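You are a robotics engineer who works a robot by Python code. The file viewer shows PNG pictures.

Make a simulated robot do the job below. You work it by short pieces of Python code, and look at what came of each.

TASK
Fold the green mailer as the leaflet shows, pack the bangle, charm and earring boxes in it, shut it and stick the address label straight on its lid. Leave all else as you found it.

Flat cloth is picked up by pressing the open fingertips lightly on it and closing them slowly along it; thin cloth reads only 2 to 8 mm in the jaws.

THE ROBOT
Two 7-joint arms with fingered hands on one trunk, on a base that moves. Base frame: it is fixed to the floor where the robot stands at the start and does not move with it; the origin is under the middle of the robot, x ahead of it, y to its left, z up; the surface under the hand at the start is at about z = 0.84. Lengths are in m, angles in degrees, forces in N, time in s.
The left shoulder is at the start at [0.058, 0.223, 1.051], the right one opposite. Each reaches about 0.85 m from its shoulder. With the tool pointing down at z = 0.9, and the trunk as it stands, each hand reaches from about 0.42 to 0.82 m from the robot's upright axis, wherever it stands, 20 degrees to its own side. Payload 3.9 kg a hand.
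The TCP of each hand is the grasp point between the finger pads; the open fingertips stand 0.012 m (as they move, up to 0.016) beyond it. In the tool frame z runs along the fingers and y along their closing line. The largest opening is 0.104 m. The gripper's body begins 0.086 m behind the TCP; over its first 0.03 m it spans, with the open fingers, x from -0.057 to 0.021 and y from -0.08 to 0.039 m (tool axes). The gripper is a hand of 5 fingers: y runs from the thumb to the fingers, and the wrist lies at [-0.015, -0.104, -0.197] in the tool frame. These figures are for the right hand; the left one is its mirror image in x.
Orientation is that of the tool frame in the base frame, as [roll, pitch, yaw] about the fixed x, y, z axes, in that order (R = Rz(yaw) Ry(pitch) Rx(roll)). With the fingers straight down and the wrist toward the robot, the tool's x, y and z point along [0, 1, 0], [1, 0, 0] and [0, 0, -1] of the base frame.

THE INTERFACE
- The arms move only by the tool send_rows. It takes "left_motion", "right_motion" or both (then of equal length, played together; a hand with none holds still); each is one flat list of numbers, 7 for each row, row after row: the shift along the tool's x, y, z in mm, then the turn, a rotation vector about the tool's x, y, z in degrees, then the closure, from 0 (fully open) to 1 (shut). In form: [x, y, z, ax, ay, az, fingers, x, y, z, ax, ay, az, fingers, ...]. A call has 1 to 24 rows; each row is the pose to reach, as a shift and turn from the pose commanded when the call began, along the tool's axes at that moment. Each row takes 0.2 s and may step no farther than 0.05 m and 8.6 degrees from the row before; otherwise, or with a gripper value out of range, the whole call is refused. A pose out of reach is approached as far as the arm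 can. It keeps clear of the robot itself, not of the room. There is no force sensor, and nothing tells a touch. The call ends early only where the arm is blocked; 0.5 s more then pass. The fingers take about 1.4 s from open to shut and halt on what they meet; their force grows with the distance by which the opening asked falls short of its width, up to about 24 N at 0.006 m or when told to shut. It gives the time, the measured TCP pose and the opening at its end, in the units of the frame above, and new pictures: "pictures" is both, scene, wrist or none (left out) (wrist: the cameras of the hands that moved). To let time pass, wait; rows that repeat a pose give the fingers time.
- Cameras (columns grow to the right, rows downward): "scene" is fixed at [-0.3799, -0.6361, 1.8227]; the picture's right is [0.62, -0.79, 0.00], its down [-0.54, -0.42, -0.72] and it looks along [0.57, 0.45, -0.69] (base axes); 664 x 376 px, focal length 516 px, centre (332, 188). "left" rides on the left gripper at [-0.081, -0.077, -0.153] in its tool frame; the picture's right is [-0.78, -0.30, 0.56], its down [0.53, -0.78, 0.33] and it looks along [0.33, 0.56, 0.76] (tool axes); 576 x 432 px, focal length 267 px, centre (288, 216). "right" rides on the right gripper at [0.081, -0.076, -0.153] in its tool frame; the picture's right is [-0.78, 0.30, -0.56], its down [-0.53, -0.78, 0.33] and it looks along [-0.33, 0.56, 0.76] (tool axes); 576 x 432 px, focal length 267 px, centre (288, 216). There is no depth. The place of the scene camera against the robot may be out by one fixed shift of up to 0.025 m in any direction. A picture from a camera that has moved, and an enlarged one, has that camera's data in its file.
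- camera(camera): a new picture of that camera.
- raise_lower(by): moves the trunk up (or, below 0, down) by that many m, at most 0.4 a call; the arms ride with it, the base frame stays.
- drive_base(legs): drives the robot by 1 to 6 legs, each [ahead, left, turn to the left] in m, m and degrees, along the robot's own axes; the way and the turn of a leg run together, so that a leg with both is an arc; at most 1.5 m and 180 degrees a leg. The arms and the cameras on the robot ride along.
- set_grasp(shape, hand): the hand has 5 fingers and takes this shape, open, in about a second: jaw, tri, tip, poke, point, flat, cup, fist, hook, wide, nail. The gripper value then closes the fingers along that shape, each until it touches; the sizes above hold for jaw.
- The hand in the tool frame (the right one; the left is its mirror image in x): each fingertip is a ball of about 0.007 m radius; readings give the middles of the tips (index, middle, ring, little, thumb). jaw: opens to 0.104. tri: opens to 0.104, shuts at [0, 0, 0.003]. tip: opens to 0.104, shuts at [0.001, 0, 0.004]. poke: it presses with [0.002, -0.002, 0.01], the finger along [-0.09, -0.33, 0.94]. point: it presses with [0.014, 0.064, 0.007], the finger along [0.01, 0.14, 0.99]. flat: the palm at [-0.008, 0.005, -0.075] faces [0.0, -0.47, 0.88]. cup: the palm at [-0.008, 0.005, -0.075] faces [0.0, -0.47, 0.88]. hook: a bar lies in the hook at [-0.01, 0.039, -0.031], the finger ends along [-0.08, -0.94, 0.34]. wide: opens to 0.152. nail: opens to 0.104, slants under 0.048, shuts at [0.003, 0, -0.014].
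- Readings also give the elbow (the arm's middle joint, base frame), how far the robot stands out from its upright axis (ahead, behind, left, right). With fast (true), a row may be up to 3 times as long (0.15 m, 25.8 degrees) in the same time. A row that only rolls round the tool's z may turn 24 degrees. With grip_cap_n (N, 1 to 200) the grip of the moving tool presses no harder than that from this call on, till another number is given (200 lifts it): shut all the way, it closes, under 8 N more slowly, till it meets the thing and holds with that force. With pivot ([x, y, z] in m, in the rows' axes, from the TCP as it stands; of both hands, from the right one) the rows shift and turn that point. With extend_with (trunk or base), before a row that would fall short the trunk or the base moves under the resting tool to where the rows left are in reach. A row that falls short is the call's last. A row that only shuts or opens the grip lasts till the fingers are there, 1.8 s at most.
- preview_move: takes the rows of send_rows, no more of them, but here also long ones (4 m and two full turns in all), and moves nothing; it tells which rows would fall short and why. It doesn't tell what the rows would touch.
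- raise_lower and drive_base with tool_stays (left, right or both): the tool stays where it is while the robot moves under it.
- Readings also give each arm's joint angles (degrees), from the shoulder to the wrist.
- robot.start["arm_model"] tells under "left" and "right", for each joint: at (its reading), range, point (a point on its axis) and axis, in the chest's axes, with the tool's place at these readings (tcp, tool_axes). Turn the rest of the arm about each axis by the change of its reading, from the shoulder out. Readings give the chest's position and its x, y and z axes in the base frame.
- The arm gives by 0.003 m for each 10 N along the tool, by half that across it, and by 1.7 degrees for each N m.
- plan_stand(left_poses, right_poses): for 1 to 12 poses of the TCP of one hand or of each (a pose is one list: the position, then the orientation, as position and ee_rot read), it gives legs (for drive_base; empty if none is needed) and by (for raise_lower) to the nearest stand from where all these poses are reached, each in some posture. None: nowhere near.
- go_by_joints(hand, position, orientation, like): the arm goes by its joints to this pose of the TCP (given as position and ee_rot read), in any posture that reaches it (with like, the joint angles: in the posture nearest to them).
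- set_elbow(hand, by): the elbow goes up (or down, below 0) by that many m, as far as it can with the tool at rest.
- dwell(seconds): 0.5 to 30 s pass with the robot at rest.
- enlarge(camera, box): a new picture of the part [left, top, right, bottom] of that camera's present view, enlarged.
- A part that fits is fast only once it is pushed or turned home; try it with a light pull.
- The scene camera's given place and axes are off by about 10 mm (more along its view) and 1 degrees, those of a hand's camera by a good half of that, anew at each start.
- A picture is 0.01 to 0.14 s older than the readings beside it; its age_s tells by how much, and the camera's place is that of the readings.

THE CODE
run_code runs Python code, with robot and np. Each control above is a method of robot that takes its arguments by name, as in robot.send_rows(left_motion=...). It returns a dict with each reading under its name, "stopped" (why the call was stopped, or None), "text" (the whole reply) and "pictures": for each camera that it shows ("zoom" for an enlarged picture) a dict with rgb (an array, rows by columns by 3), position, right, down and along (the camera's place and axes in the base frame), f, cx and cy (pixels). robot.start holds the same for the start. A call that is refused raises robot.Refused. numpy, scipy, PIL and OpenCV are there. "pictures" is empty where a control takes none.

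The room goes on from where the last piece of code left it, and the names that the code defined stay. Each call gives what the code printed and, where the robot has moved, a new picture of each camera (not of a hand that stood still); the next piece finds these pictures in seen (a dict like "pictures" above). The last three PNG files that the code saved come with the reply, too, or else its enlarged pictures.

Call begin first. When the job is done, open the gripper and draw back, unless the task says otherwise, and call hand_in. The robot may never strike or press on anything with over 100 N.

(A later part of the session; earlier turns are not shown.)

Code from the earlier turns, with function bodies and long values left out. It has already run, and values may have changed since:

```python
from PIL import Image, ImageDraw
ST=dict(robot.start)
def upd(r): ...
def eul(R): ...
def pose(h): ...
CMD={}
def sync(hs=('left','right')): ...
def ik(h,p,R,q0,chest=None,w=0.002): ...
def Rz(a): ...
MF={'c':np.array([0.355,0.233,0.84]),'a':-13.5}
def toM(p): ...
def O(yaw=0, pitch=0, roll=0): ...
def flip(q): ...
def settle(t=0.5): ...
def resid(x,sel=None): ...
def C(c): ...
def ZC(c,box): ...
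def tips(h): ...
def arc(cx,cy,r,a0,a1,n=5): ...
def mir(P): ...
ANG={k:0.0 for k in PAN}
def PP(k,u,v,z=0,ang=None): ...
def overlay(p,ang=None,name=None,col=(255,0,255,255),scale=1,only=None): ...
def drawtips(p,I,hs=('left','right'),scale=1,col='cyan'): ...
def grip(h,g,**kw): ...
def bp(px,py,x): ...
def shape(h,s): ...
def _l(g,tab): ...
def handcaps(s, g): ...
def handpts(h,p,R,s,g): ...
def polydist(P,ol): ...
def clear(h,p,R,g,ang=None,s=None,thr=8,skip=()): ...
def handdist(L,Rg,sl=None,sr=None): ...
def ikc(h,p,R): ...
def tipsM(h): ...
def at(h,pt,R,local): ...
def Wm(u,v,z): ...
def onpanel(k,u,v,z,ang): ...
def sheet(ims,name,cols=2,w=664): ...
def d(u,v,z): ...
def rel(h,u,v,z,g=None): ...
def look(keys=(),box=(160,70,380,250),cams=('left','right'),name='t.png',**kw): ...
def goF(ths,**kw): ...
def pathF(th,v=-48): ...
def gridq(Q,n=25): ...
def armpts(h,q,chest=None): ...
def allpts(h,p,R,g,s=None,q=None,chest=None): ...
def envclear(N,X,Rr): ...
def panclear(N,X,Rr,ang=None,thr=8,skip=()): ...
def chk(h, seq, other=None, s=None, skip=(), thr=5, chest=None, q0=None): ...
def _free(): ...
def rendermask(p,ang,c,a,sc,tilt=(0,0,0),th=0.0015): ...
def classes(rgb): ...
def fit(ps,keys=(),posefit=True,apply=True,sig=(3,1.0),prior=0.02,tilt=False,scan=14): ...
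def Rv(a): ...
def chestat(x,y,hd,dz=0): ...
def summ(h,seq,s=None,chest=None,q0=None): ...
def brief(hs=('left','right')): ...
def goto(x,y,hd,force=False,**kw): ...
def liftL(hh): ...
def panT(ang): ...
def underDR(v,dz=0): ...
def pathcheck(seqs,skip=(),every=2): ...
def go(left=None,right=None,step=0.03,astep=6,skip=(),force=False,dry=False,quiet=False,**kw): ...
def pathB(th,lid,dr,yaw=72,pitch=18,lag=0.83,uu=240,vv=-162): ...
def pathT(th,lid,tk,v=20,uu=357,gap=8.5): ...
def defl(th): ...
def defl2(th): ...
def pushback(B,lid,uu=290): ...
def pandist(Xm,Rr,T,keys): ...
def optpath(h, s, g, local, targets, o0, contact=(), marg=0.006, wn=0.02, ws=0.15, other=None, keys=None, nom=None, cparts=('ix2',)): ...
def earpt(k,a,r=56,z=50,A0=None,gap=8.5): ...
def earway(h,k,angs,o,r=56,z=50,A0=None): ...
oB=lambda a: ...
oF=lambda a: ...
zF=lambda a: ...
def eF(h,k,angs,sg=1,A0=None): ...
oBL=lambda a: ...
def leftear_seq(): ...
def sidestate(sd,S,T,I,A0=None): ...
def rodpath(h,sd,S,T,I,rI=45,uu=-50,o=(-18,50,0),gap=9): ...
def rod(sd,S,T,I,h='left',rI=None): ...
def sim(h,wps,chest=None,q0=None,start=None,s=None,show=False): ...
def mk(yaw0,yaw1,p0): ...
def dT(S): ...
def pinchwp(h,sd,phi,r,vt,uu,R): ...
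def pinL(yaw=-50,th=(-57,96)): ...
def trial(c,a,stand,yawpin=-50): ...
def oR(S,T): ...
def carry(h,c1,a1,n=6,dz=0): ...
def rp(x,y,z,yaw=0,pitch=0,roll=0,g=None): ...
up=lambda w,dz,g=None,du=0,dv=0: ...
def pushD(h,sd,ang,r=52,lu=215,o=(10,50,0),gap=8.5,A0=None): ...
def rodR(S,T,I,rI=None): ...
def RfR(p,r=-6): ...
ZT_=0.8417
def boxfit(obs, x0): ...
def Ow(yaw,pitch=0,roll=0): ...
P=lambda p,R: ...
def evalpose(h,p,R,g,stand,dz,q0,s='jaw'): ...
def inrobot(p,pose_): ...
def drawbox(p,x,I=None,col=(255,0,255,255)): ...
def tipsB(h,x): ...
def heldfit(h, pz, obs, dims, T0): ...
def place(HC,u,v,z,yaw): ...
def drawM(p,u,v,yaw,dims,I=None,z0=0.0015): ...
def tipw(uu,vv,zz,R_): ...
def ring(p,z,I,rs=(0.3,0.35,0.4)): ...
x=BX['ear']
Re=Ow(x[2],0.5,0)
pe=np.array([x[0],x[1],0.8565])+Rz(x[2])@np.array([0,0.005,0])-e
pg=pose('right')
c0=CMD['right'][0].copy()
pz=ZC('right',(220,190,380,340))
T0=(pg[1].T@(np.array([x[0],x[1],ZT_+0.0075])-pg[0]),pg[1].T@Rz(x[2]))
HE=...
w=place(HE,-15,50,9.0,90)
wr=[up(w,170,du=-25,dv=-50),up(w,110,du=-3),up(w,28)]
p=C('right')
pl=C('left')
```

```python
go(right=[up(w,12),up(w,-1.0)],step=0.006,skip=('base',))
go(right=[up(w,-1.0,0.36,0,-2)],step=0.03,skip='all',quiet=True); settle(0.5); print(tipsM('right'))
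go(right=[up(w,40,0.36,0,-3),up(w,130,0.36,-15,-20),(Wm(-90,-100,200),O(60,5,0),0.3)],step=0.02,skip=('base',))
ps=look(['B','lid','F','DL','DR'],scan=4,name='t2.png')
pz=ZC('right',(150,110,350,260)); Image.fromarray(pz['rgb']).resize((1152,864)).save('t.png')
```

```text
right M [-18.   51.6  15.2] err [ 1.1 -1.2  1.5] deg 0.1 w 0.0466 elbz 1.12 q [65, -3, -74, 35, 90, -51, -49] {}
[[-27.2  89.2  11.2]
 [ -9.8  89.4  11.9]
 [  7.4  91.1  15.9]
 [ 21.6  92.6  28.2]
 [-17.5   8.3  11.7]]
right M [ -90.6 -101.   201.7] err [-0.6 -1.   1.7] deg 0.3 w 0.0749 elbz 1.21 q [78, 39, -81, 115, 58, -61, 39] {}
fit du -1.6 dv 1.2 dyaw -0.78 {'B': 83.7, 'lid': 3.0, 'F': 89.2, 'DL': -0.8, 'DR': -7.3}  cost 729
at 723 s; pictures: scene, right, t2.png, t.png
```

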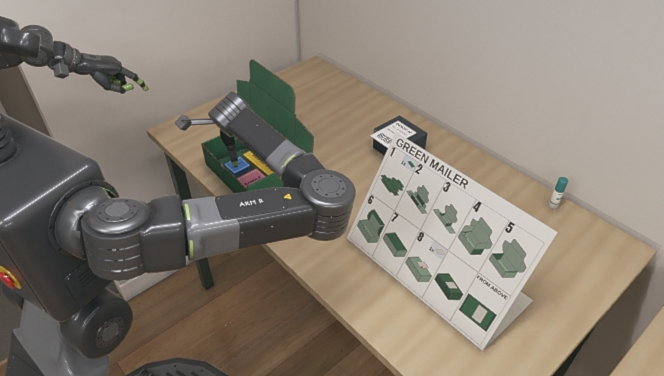

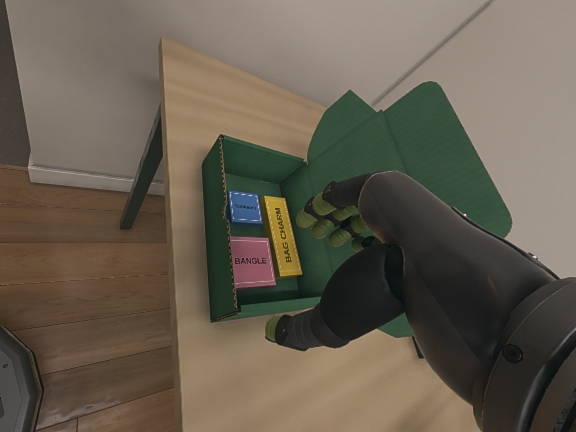

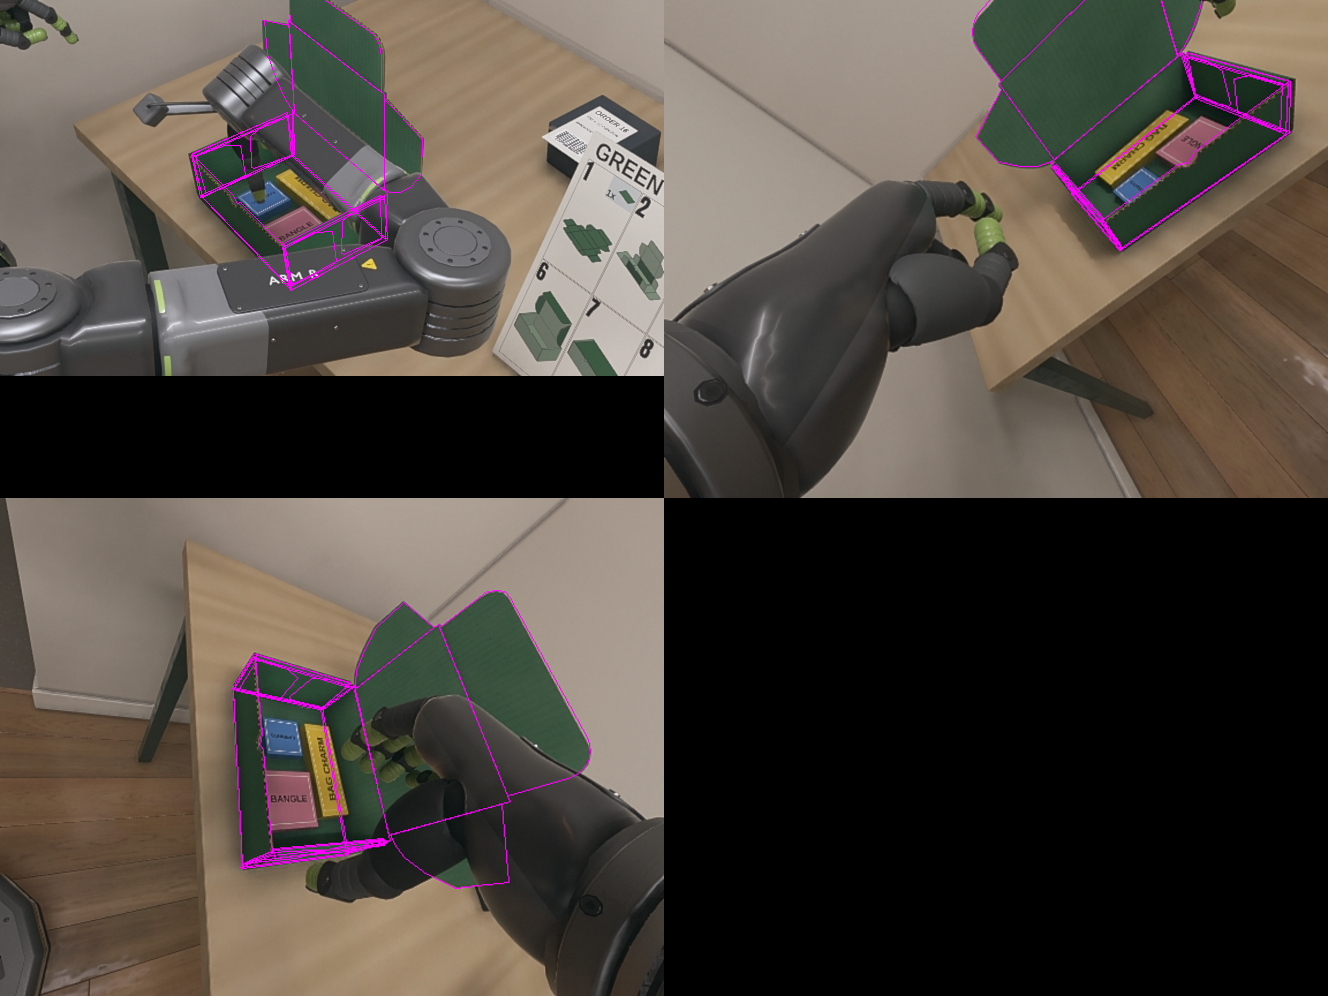

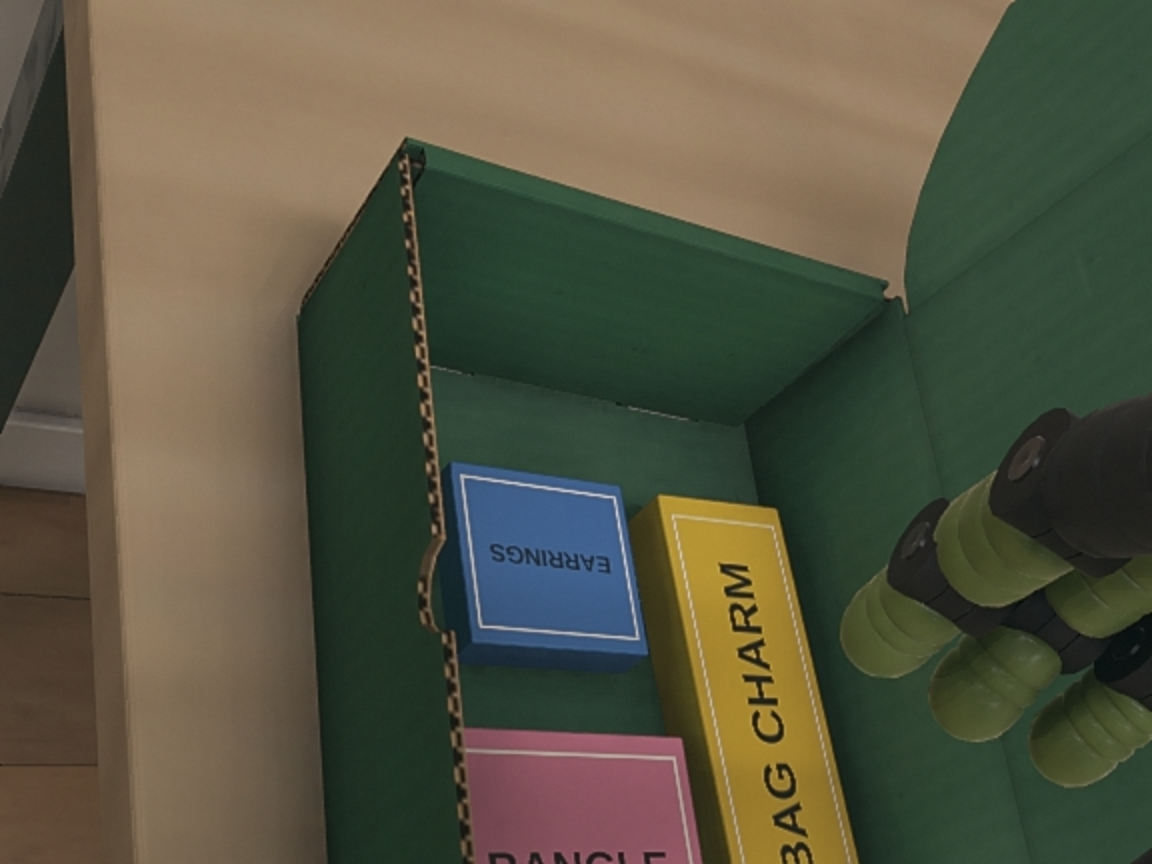

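```python
ANG.update(B=84,lid=3,F=88,DL=0,DR=-4)
def dustw(h,sd,phi,lean=None,r=48,lu=212,gap=8.5,pitch=28):
    sg=1 if sd=='L' else -1
    lean=np.interp(phi,[0,15,40,75,100,135],[0,7,8,2,0,-6]) if lean is None else lean
    A=dict(ANG); A['D'+sd]=phi; A['lid']=ANG['lid']+lean
    pt=onpanel('D'+sd,lu,sg*(110+r),-gap,A); R=O(-sg*np.interp(phi,[0,40,130],[92,85,58]),pitch,0)
    return at(h,pt,R,(-14,63,0)),R,0.0,A
def holdF(v,z=48,g=1.0): return (Wm(-78,v,z),O(0,0,0),g)
MFk=dict(MF)
def trial2(c,a,stand,dz=0):
    MF['c']=np.array([*c,0.8432]); MF['a']=a; ch=chestat(*stand,dz); print('---',c,a,stand,dz)
    P=holdF(10); qR=sim('right',[up(P,150),P],chest=ch,s='jaw'); oth=allpts('right',*P,'jaw',qR,ch)
    seq=[('pre',)+dustw('left','L',0,gap=30,r=110),('in',)+dustw('left','L',0,gap=20)]+[(str(f_),)+dustw('left','L',f_) for f_ in (0,30,60,90,110,130)]
    q=ik('left',seq[0][1],seq[0][2],[85,50,-95,70,120,-60,-70],ch)[0]
    for lab,p,R,g,A in seq:
        q,e=ik('left',p,R,q,ch); Pp=allpts('left',p,R,g,'point',q,ch)
        dd=np.linalg.norm(Pp[1][:,None]-oth[1],axis=-1)-Pp[2][:,None]-oth[2]; i,j=np.unravel_index(dd.argmin(),dd.shape)
        print(lab,panclear(*Pp,A,thr=8),{k:v for k,v in envclear(*Pp).items() if v[0]<(25 if k=='table' else 100)},'oth',round(dd[i,j]*1000),np.round(q).astype(int).tolist(),'ERR %d'%e if e>1 else '')
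    MF.update(MFk)
trial2((0.36,0.13),20,tuple(ST['robot x, y, heading']))
trial2((0.36,0.13),20,(-0.19,0.08,3),-0.08)
```

```text
--- (0.36, 0.13) 20 (-0.2176, 0.1363, 5.9) 0
err 0 margin 30 j6min 62 dq 6 {} [66, 33, -88, 99, 34, -62, 64]
pre {} {'wall': (75, 'wrist')} oth 244 [72, 21, -69, 7, 139, -80, -105] ERR 18
in {} {} oth 193 [72, 15, -71, 7, 140, -77, -103] ERR 11
0 {'DL': ('ix1', -1, 'out')} {} oth 184 [72, 15, -71, 7, 141, -79, -103] ERR 5
30 {'DL': ('ix2', 0, 'out')} {} oth 160 [64, 35, -73, 50, 140, -57, -88] 
60 {'DL': ('ix2', 0, 'out')} {} oth 138 [62, 42, -76, 69, 138, -38, -78] 
90 {'DL': ('ix2', 0, 'out')} {} oth 116 [67, 45, -88, 82, 133, -18, -63] 
110 {'DL': ('ix2', 0, 'out')} {} oth 106 [78, 44, -104, 87, 136, -4, -56] 
130 {'DL': ('ix2', 0, 'out')} {} oth 90 [87, 39, -118, 90, 146, 9, -55] 
--- (0.36, 0.13) 20 (-0.19, 0.08, 3) -0.08
err 0 margin 30 j6min 67 dq 7 {} [75, 22, -88, 103, 42, -73, 68]
pre {} {'wall': (75, 'wrist')} oth 223 [78, 30, -75, 7, 144, -93, -102] ERR 1
in {} {} oth 193 [76, 36, -75, 32, 145, -78, -92] 
0 {'DL': ('ix1', -1, 'out')} {} oth 184 [74, 40, -75, 40, 145, -74, -90] 
30 {'DL': ('ix2', 0, 'out')} {} oth 160 [71, 52, -76, 65, 144, -58, -82] 
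60 {'DL': ('ix2', 0, 'out')} {} oth 138 [70, 59, -79, 82, 141, -41, -72] 
90 {'DL': ('ix2', 0, 'out')} {} oth 116 [75, 62, -88, 95, 132, -23, -56] 
110 {'DL': ('ix2', 0, 'out')} {} oth 106 [87, 61, -104, 100, 119, -11, -36] 
130 {'DL': ('ix2', 0, 'out')} {} oth 90 [74, 59, -87, 103, 68, -17, 13]
at 723 s; pictures: none, as the robot has not moved
```

```python
def dustw(h,sd,phi,lean=None,r=48,lu=212,gap=8.5,pitch=26):
    sg=1 if sd=='L' else -1
    lean=np.interp(phi,[0,15,40,75,100,135],[0,7,8,2,0,-6]) if lean is None else lean
    A=dict(ANG); A['D'+sd]=phi; A['lid']=ANG['lid']+lean
    pt=onpanel('D'+sd,lu,sg*(110+r),-gap,A); R=O(-sg*np.interp(phi,[0,40,130],[90,86,76]),np.interp(phi,[0,130],[pitch,pitch-6]),0)
    return at(h,pt,R,(-14,63,0)),R,0.0,A
trial2((0.35,0.12),20,(-0.18,0.08,0),-0.09)
```

```text
--- (0.35, 0.12) 20 (-0.18, 0.08, 0) -0.09
err 0 margin 29 j6min 68 dq 7 {} [76, 22, -89, 106, 43, -75, 69]
pre {} {'wall': (93, 'wrist')} oth 244 [75, 53, -78, 49, 147, -74, -89] 
in {} {} oth 193 [75, 51, -79, 57, 145, -65, -83] 
0 {'DL': ('ix1', -2, 'out')} {} oth 184 [75, 54, -79, 62, 145, -63, -82] 
30 {'DL': ('ix2', 0, 'out')} {} oth 160 [74, 61, -81, 78, 143, -53, -75] 
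60 {'DL': ('ix2', 0, 'out')} {} oth 138 [76, 64, -83, 87, 138, -45, -67] 
90 {'DL': ('ix2', 0, 'out')} {} oth 116 [79, 64, -87, 93, 131, -38, -56] 
110 {'DL': ('ix2', 0, 'out')} {} oth 106 [82, 63, -90, 95, 126, -35, -49] 
130 {'DL': ('ix2', 0, 'out')} {} oth 104 [85, 60, -93, 94, 121, -32, -42]
at 723 s; pictures: none, as the robot has not moved
```

```python
go(right=[(Wm(-100,-20,240),O(15,0,0),0.65)],step=0.03,quiet=True)
r=upd(robot.raise_lower(by=-0.09)); sync()
goto(-0.195,0.085,1)
P=holdF(15,48,0.68)
go(right=[up(P,90)],step=0.02)
ps=look(['F','B','lid'],scan=4,name='t2.png'); P=holdF(15,48,0.68)
go(right=[up(P,45),P],step=0.012)
print(tipsM('right'))
ps=look(None)
```

```text
base [-0.1974, 0.0874, 0.8] None
near {('both', 'self'): (12, 'palm/cam', 5)}
right M [-81.3  12.2 139.5] err [-3.3 -2.8  1.5] deg 0.4 w 0.0349 elbz 1.13 q [84, -14, -78, 76, 41, -106, 93] {}
fit du 0.3 dv -0.2 dyaw 0.45 {'F': 87.9, 'B': 85.4, 'lid': 0.2}  cost 674
BAD {('both', 'self'): (-10, 'palm/cam', 4)}
Traceback (most recent call last):
  File "code188", line 7, in <module>
    go(right=[up(P,45),P],step=0.012)
    ~~^^^^^^^^^^^^^^^^^^^^^^^^^^^^^^^
  File "code59", line 28, in go
    if bad and not force: raise RuntimeError('path refused')
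                          ^^^^^^^^^^^^^^^^^^^^^^^^^^^^^^^^^^
RuntimeError: path refused
at 731 s; pictures: scene, right, left, t2.png
```

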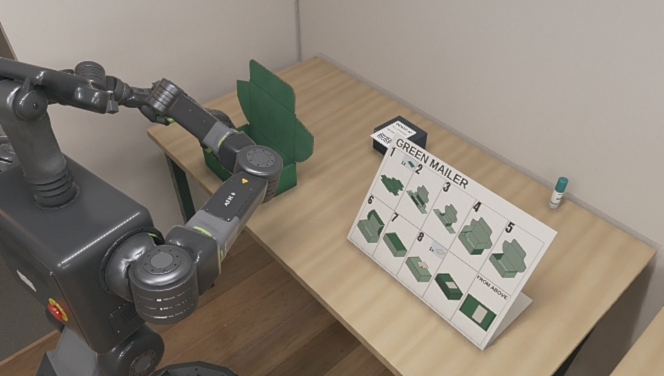

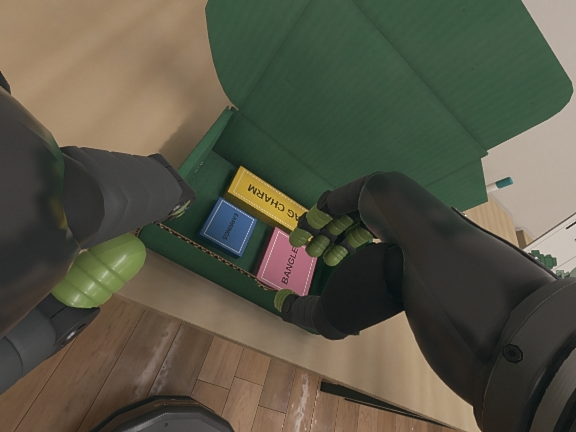

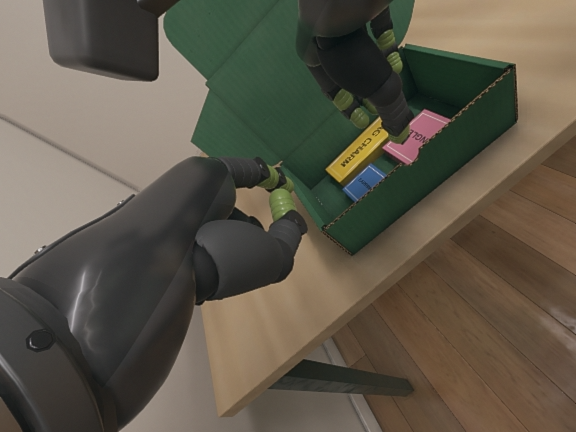

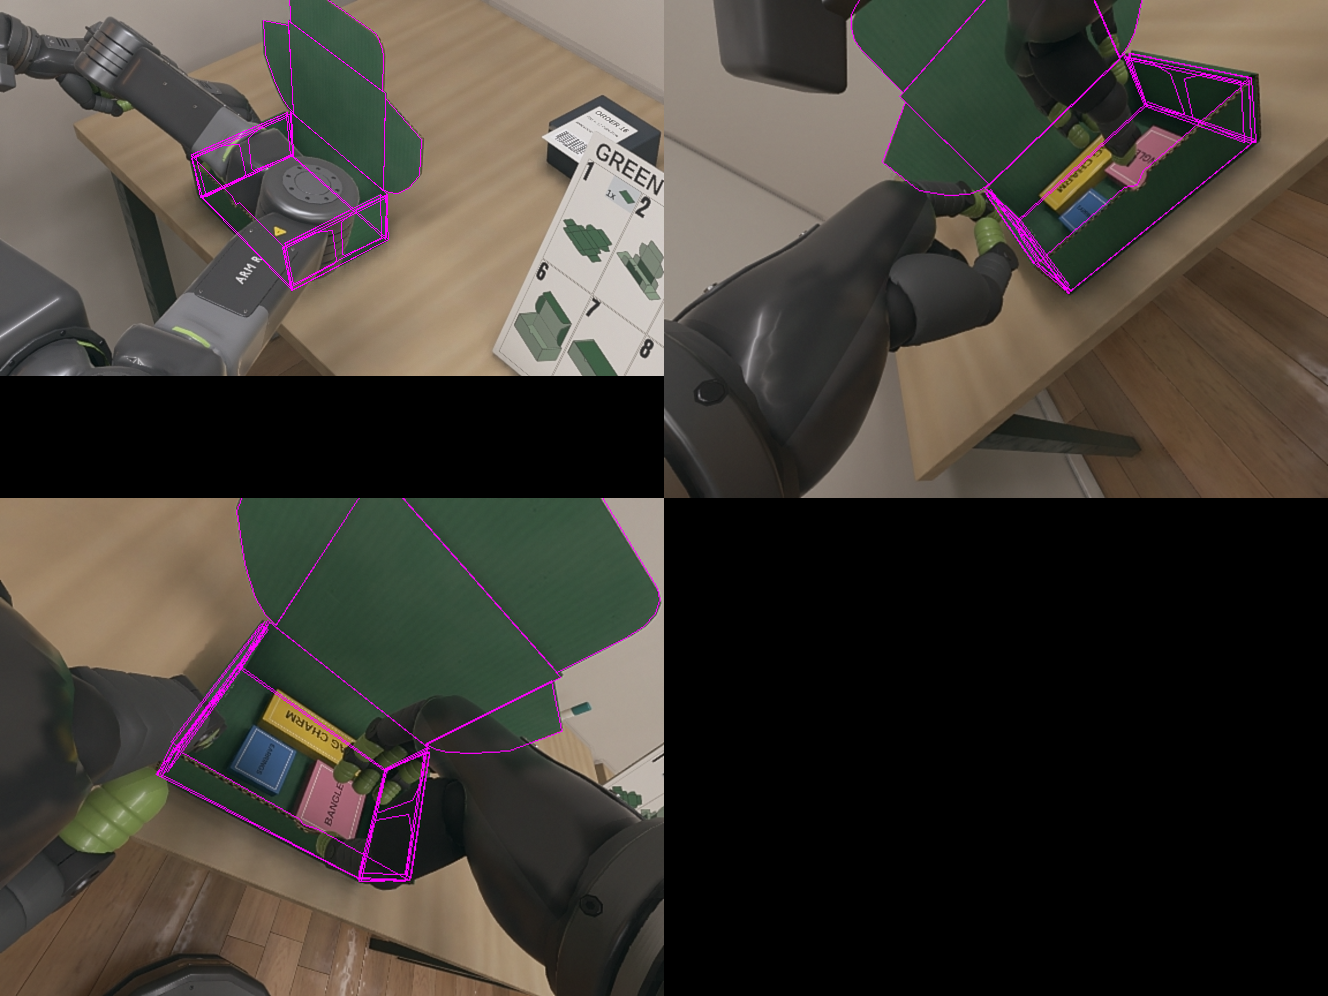

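```python
go(left=[(CMD['left'][0]+d(0,50,0),CMD['left'][1],0),(Wm(-90,270,190),O(-35,10,0),0)],step=0.03)
go(right=[up(P,45),P],step=0.012)
print(tipsM('right'))
grip('right',1.0,grip_cap_n=200); settle(0.5); brief(['right']); print(tipsM('right'))
ps=look(['F'],scan=4)
```

```text
left M [-89.2 269.2 191.7] err [ 0.8 -0.8  1.7] deg 0.2 w 0.0959 elbz 1.12 q [70, 68, -48, 77, 109, -74, -45] {'wall': (89, 'wrist')}
right M [-77.1  15.7  49.2] err [0.9 0.7 1.2] deg 0.4 w 0.0349 elbz 1.10 q [82, -13, -91, 74, 43, -95, 100] {}
[[ -53.5   21.4   45.3]
 [ -54.1    4.9   45.2]
 [ -53.8  -11.8   48.5]
 [ -52.2  -27.3   61.2]
 [-102.7   15.4   45.5]]
right M [-76.9  14.1  47.7] err [ 1.1 -0.9 -0.3] deg 0.4 w 0.0006 elbz 1.10 q [82, -13, -91, 74, 43, -95, 100] {}
[[-73.   19.2  43.9]
 [-73.6   2.9  44.7]
 [-73.2 -12.9  49.4]
 [-74.3 -29.   60.1]
 [-84.8  14.5  45.1]]
fit du -2.7 dv -1.9 dyaw -0.98 {'F': 87.9}  cost 549
at 738 s; pictures: scene, right, left, t.png
```

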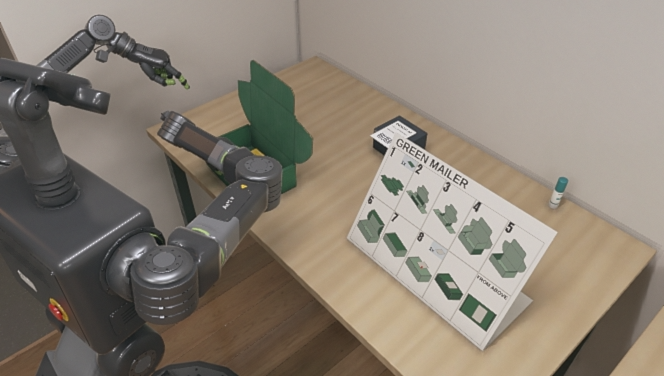

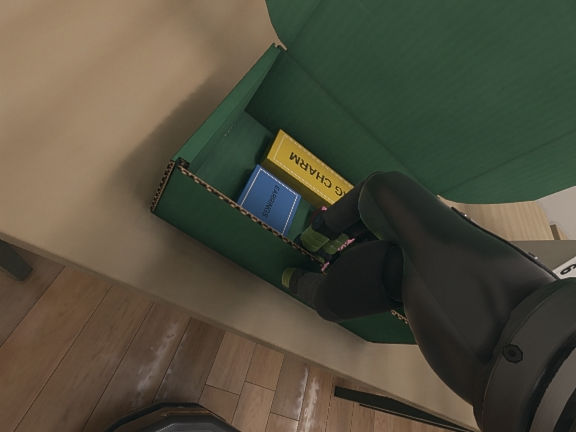

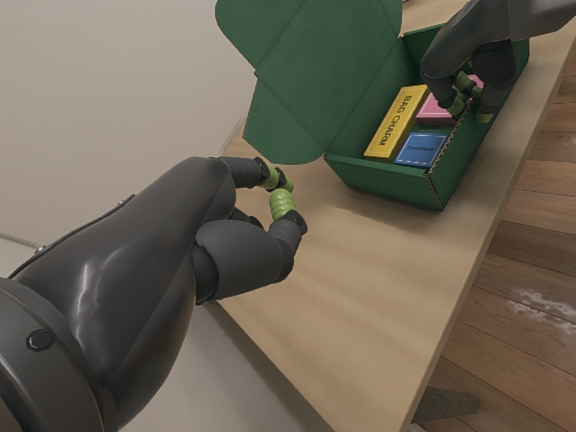

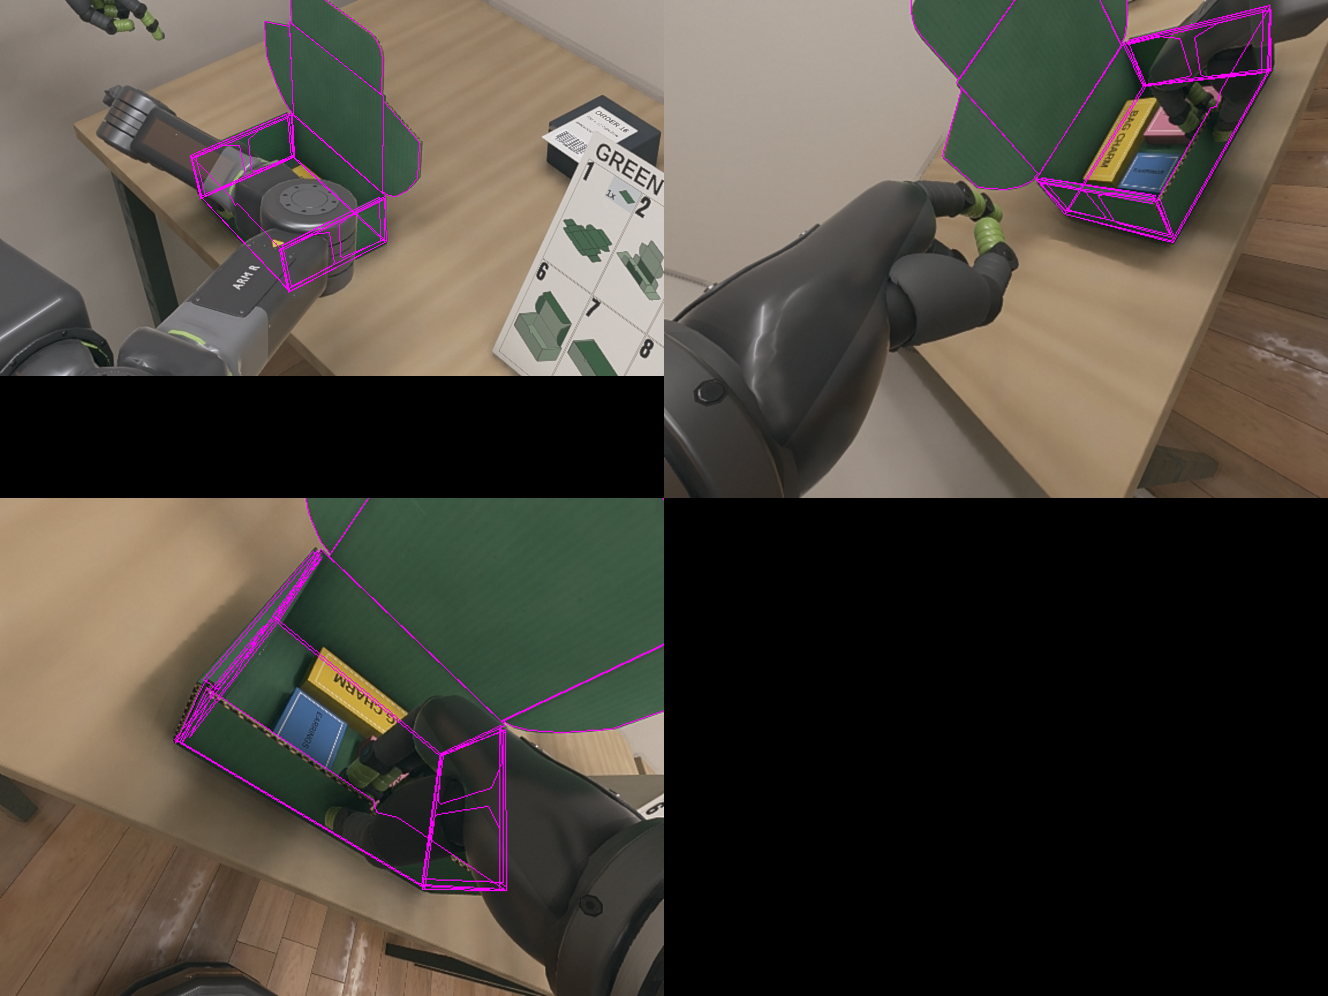

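```python
wp=carry('right',(0.35,0.12),20,6,dz=0.5)
sim('right',wp); go(right=wp,step=0.012,astep=3,skip='all')
MF['c']=np.array([0.35,0.12,0.8432]); MF['a']=19
ps=look(['F','lid'],scan=4,sig=(5,1),box=(190,60,410,240)); print(MF, tipsM('right'))
```

```text
err 0 margin 16 j6min 71 dq 8 {} [84, 23, -94, 107, 45, -71, 72]
right M [ -37.5 -129.9   49.5] err [ 0.  -2.7  1. ] deg 0.3 w 0.0 elbz 1.12 q [83, 23, -93, 107, 45, -71, 71] {}
fit du 0.8 dv -5.5 dyaw -2.53 {'F': 87.5, 'lid': 2.4}  cost 518
{'c': array([0.3525, 0.1151, 0.8432]), 'a': np.float64(16.46871706754259)} [[-75.6  20.2  45.8]
 [-74.5   3.   46.6]
 [-74.1 -13.4  50.3]
 [-73.4 -27.9  61.3]
 [-87.   14.3  47.1]]
at 742 s; pictures: scene, right, t.png
```

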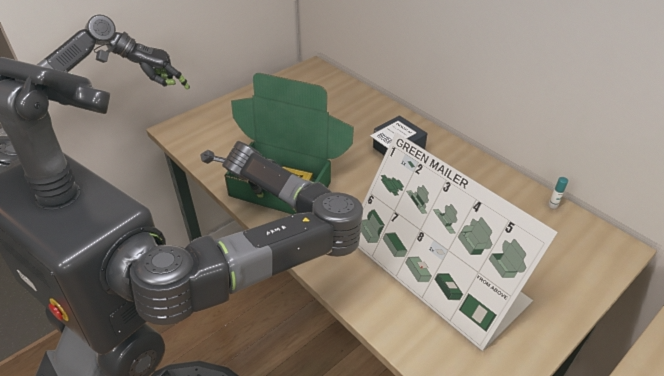

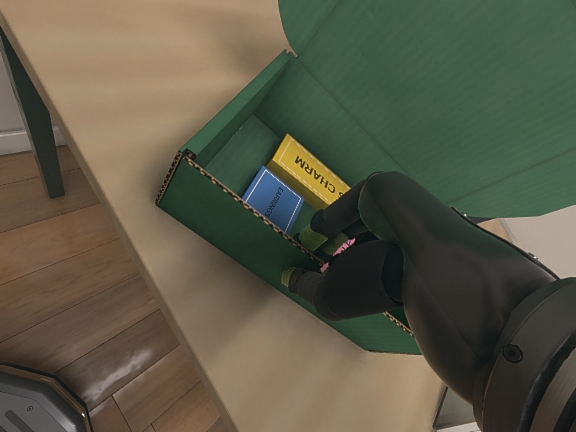

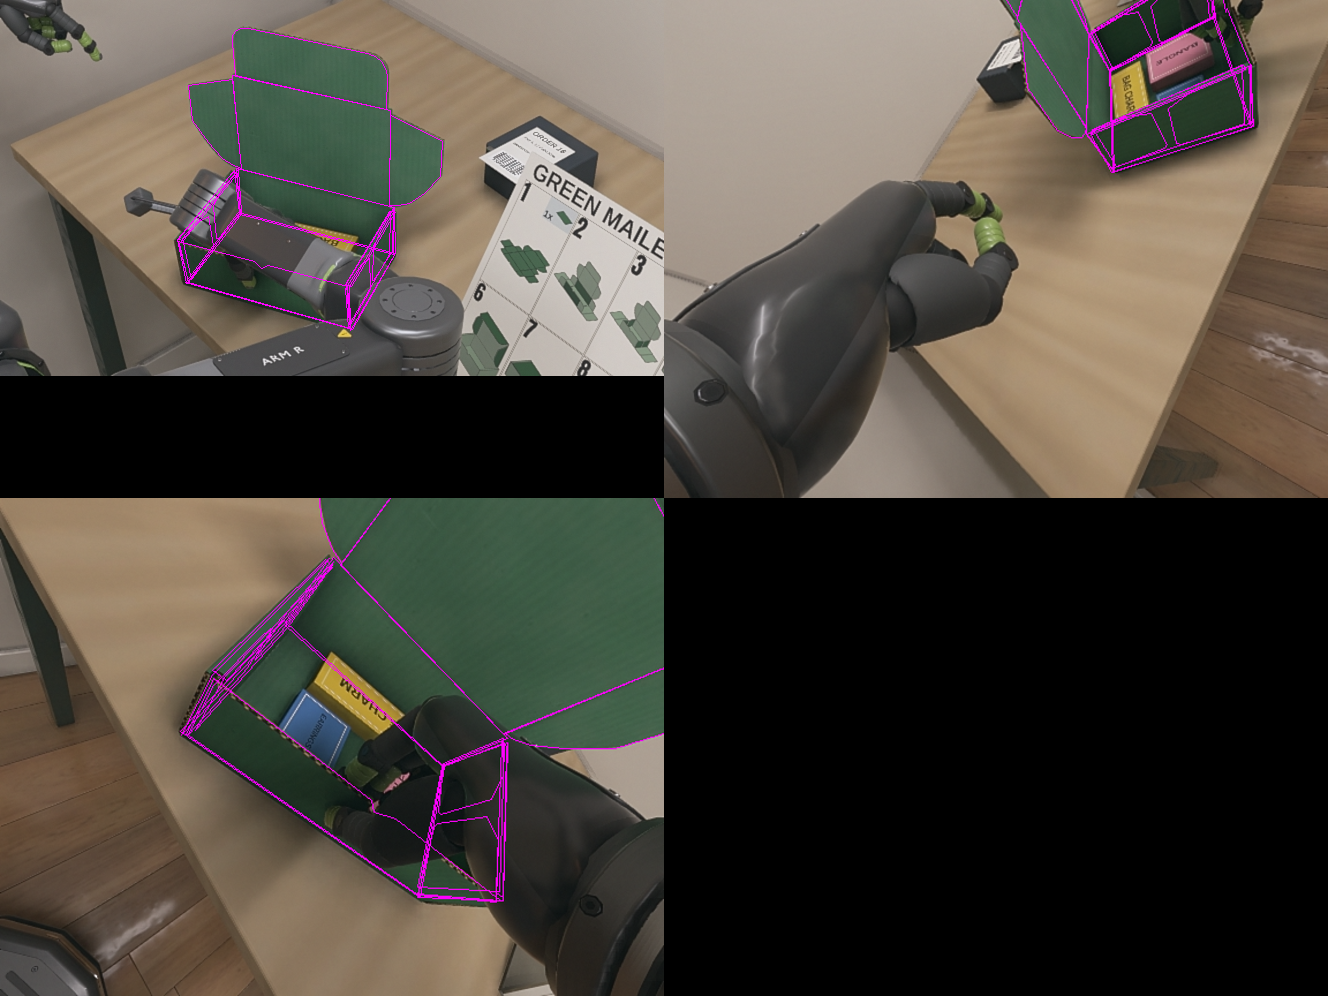

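```python
go(right=[rel('right',0,0,-6)],step=0.004,skip='all')
w1=dustw('left','L',0,gap=30,r=105); w2=dustw('left','L',0,gap=24)
wl=[(w1[0]+d(-70,10,30),O(-70,20,0),0),w1[:3],w2[:3]]
sim('left',wl); go(left=wl,step=0.02)
BOXS=(190,60,410,240)
ps=look(['lid','B'],scan=0,box=BOXS); print(tipsM('left')[0])
```

```text
right M [-77.4  15.   48.7] err [-0.  -1.3  6.2] deg 0.4 w 0.0 elbz 1.12 q [83, 23, -93, 107, 44, -71, 71] {}
err 0 margin 27 j6min 56 dq 25 {'wall': 98} [69, 37, -48, 42, 119, -80, -81]
left M [122.5 212.6 108.2] err [-1. -2.  2.] deg 0.1 w 0.0959 elbz 1.07 q [70, 38, -49, 45, 120, -79, -80] {}
fit du -1.4 dv 0.7 dyaw 0.01 {'lid': 0.0, 'B': 85.9}  cost 596
[110.1 156.4 135.1]
at 746 s; pictures: scene, left, t.png
```

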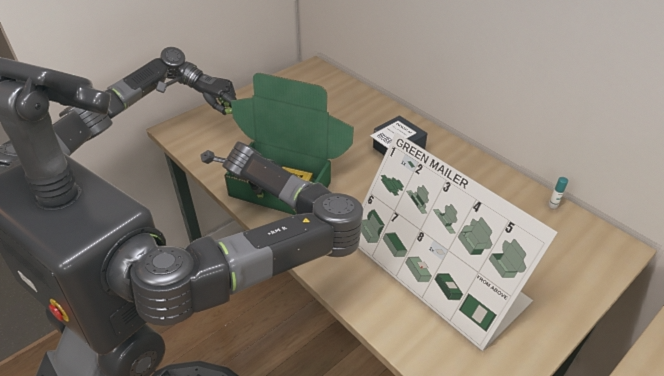

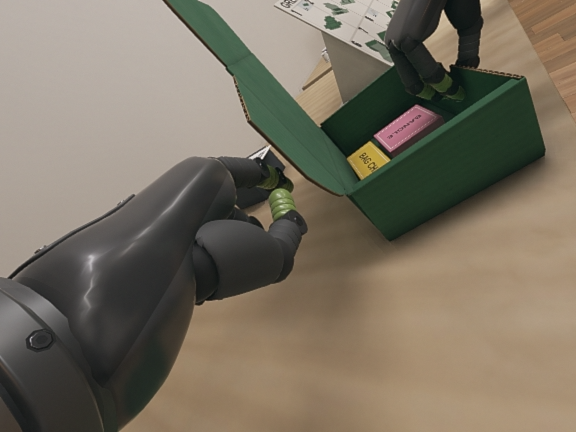

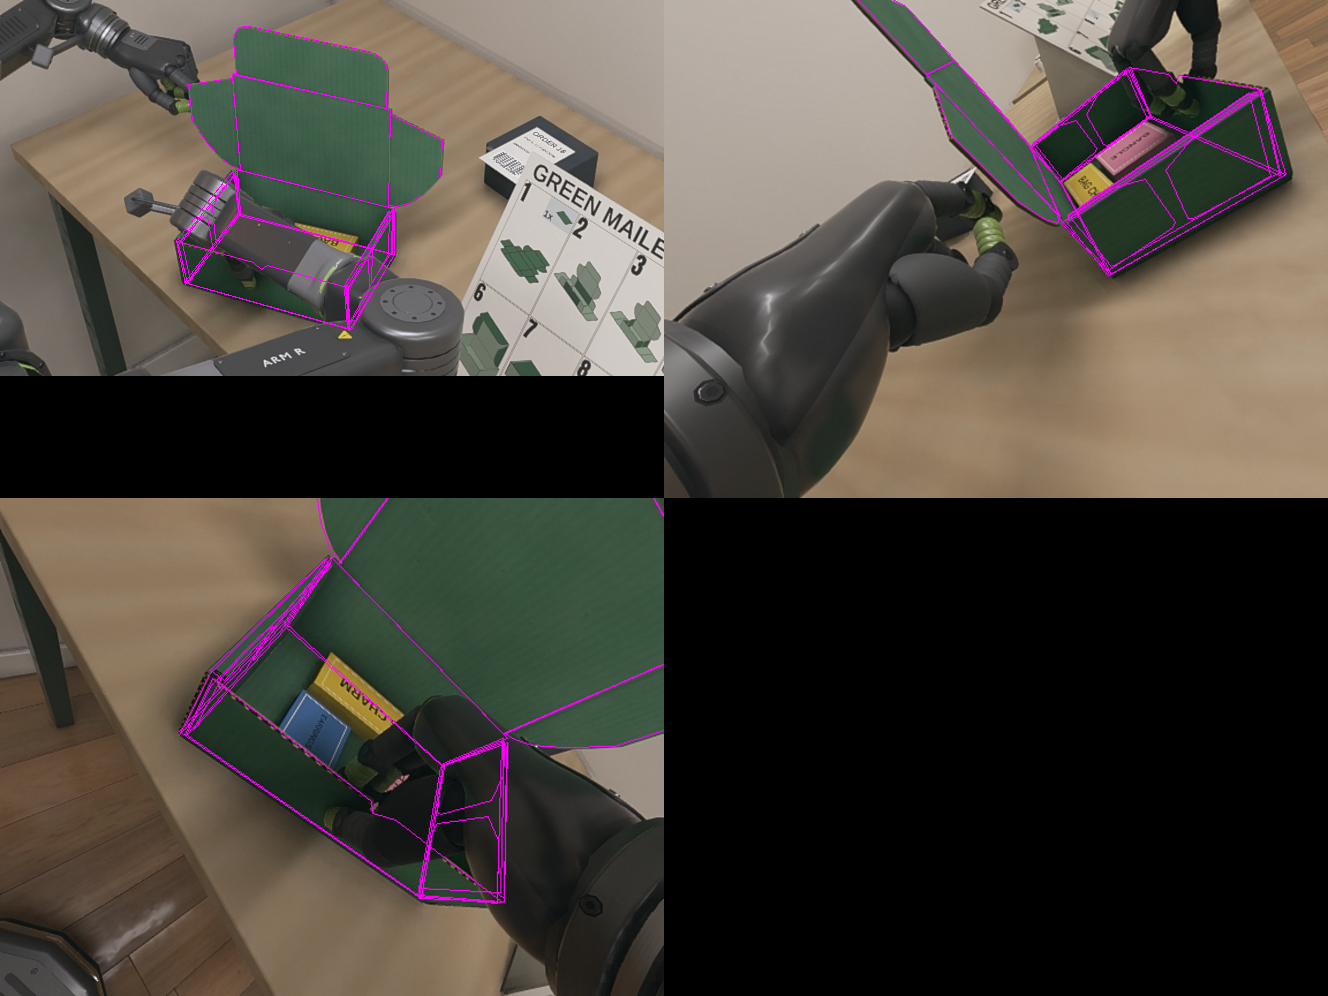

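```python
AD=dict(ANG)
def dw(h,sd,phi,**k):
    keep=dict(ANG); ANG.update(AD); w=dustw(h,sd,phi,**k); ANG.update(keep); return w[:3]
go(left=[dw('left','L',f_) for f_ in (0,10,20,30,42,55)],step=0.008,skip='all')
ANG.update(DL=52,lid=AD['lid']+8)
ps=look(['DL','lid','B'],scan=14,box=BOXS); print(tipsM('left')[0])
```

```text
left M [ 55.5 204.3 110.2] err [0.5 0.9 1.3] deg 0.5 w 0.0959 elbz 1.06 q [58, 53, -49, 80, 118, -61, -60] {}
fit du 0.0 dv -0.3 dyaw -0.13 {'DL': 39.3, 'lid': 14.8, 'B': 88.8}  cost 545
[ 46.7 148.  134.2]
at 749 s; pictures: scene, left, t.png
```

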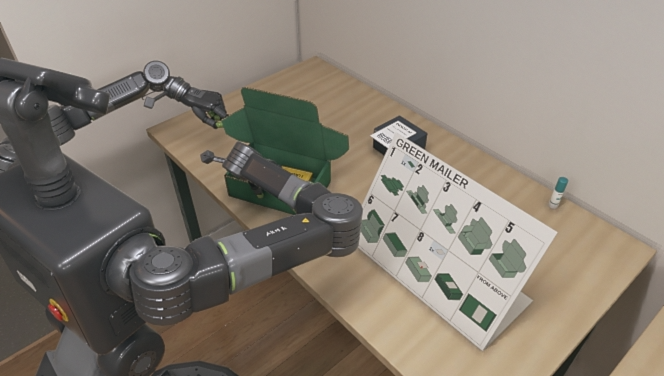

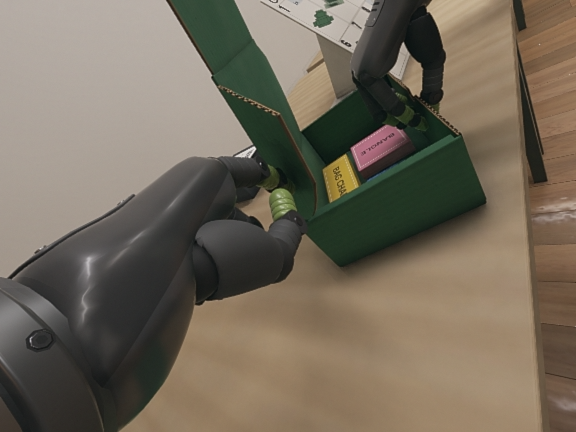

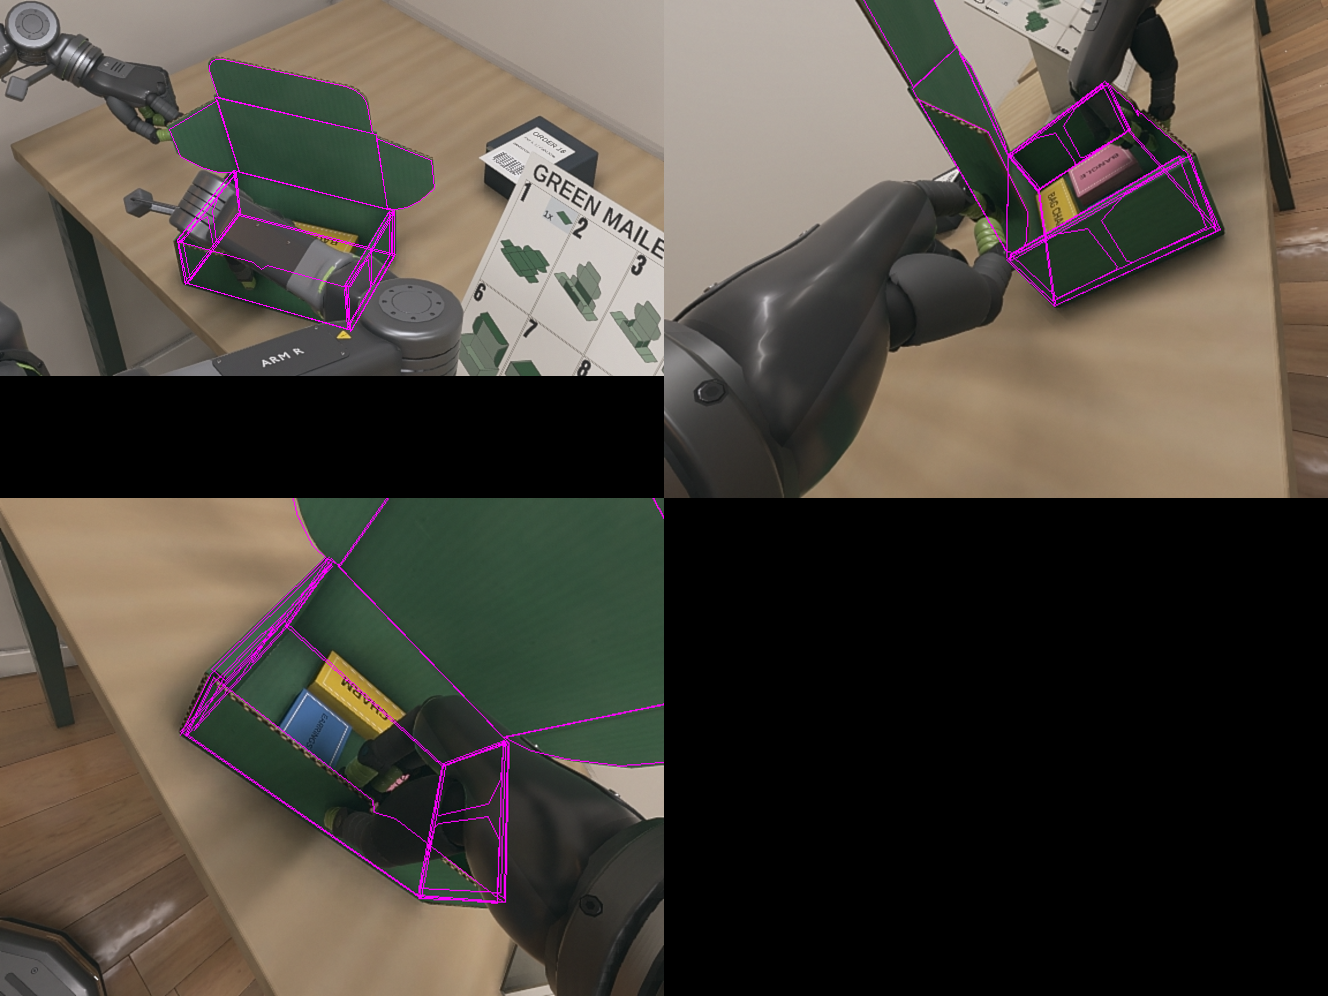

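```python
AD.update(B=88,lid=0)
go(left=[dw('left','L',f_,lean=l_,r=r_) for f_,l_,r_ in ((52,12,44),(64,10,45),(78,8,46),(95,6,47))],step=0.008,skip='all')
ANG.update(DL=92,lid=8)
ps=look(['DL','lid','B'],scan=14,box=BOXS); print(tipsM('left')[0])
```

```text
left M [ 32.4 172.8 109.1] err [ 0.5 -1.7  0.8] deg 0.2 w 0.0959 elbz 1.06 q [58, 54, -52, 90, 110, -53, -47] {}
fit du 0.3 dv 0.4 dyaw -0.15 {'DL': 98.5, 'lid': 8.5, 'B': 88.5}  cost 638
[ 26.5 115.  130.4]
at 751 s; pictures: scene, left, t.png
```

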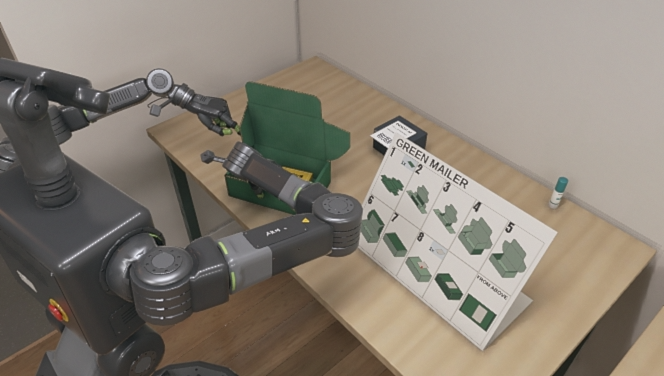

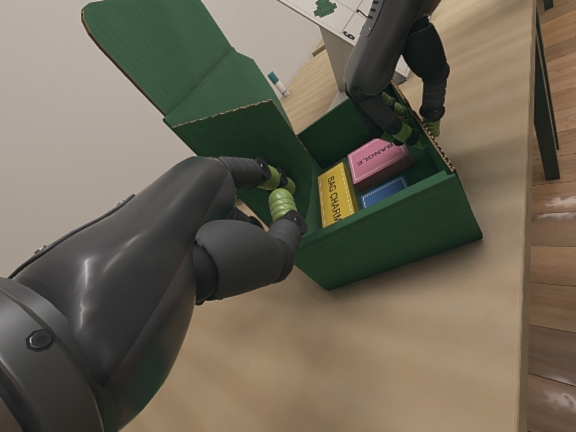

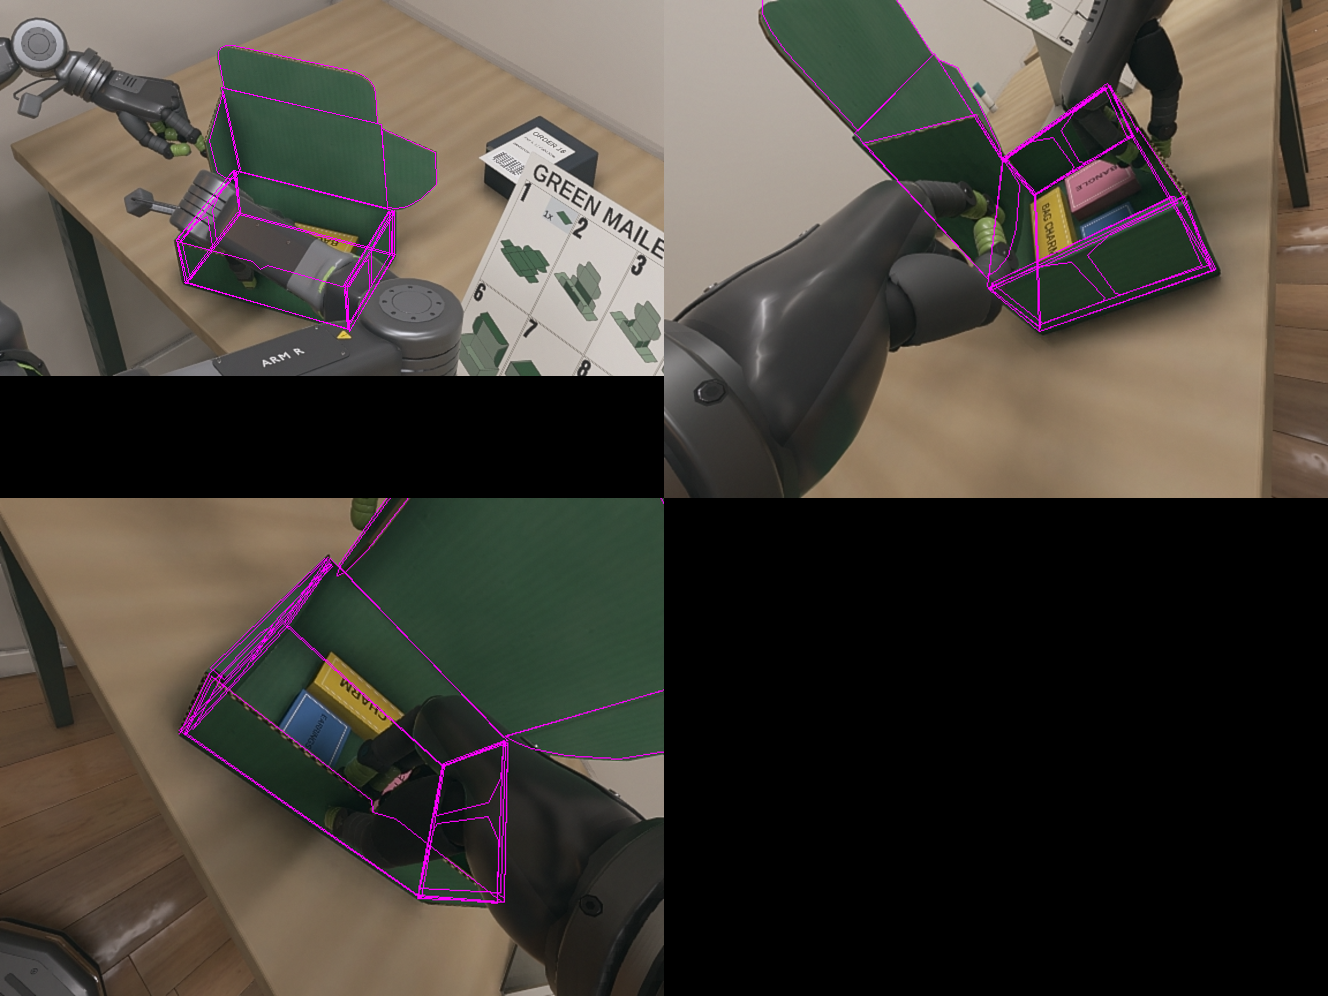

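```python
go(left=[dw('left','L',f_,lean=l_,r=r_) for f_,l_,r_ in ((108,4,47),(122,1,47))],step=0.008,skip='all')
ANG.update(DL=124,lid=3)
ps=look(['DL','lid','B'],scan=10,box=BOXS,name='t2.png'); print(tipsM('left')[0])
go(left=[dw('left','L',f_,lean=l_,r=r_) for f_,l_,r_ in ((100,4,47),(80,4,47),(60,4,55))],step=0.012,skip='all')
ANG.update(DL=88,lid=3)
ps=look(['DL','lid','B'],scan=10,box=BOXS)
```

```text
left M [ 36.8 150.6 116. ] err [ 0.2 -2.4  2.2] deg 0.3 w 0.0 elbz 1.06 q [61, 52, -54, 91, 104, -51, -39] {}
fit du -0.7 dv -0.6 dyaw -0.27 {'DL': 131.3, 'lid': 1.3, 'B': 88.2}  cost 716
[ 37.4  90.9 138. ]
left M [ 41.3 202.1 109.1] err [-0.8 -1.8  0.5] deg 0.5 w 0.0 elbz 1.06 q [58, 54, -49, 83, 118, -60, -59] {}
fit du 0.8 dv 0.1 dyaw 0.18 {'DL': 85.6, 'lid': 0.2, 'B': 89.9}  cost 543
at 754 s; pictures: scene, left, t2.png, t.png
```

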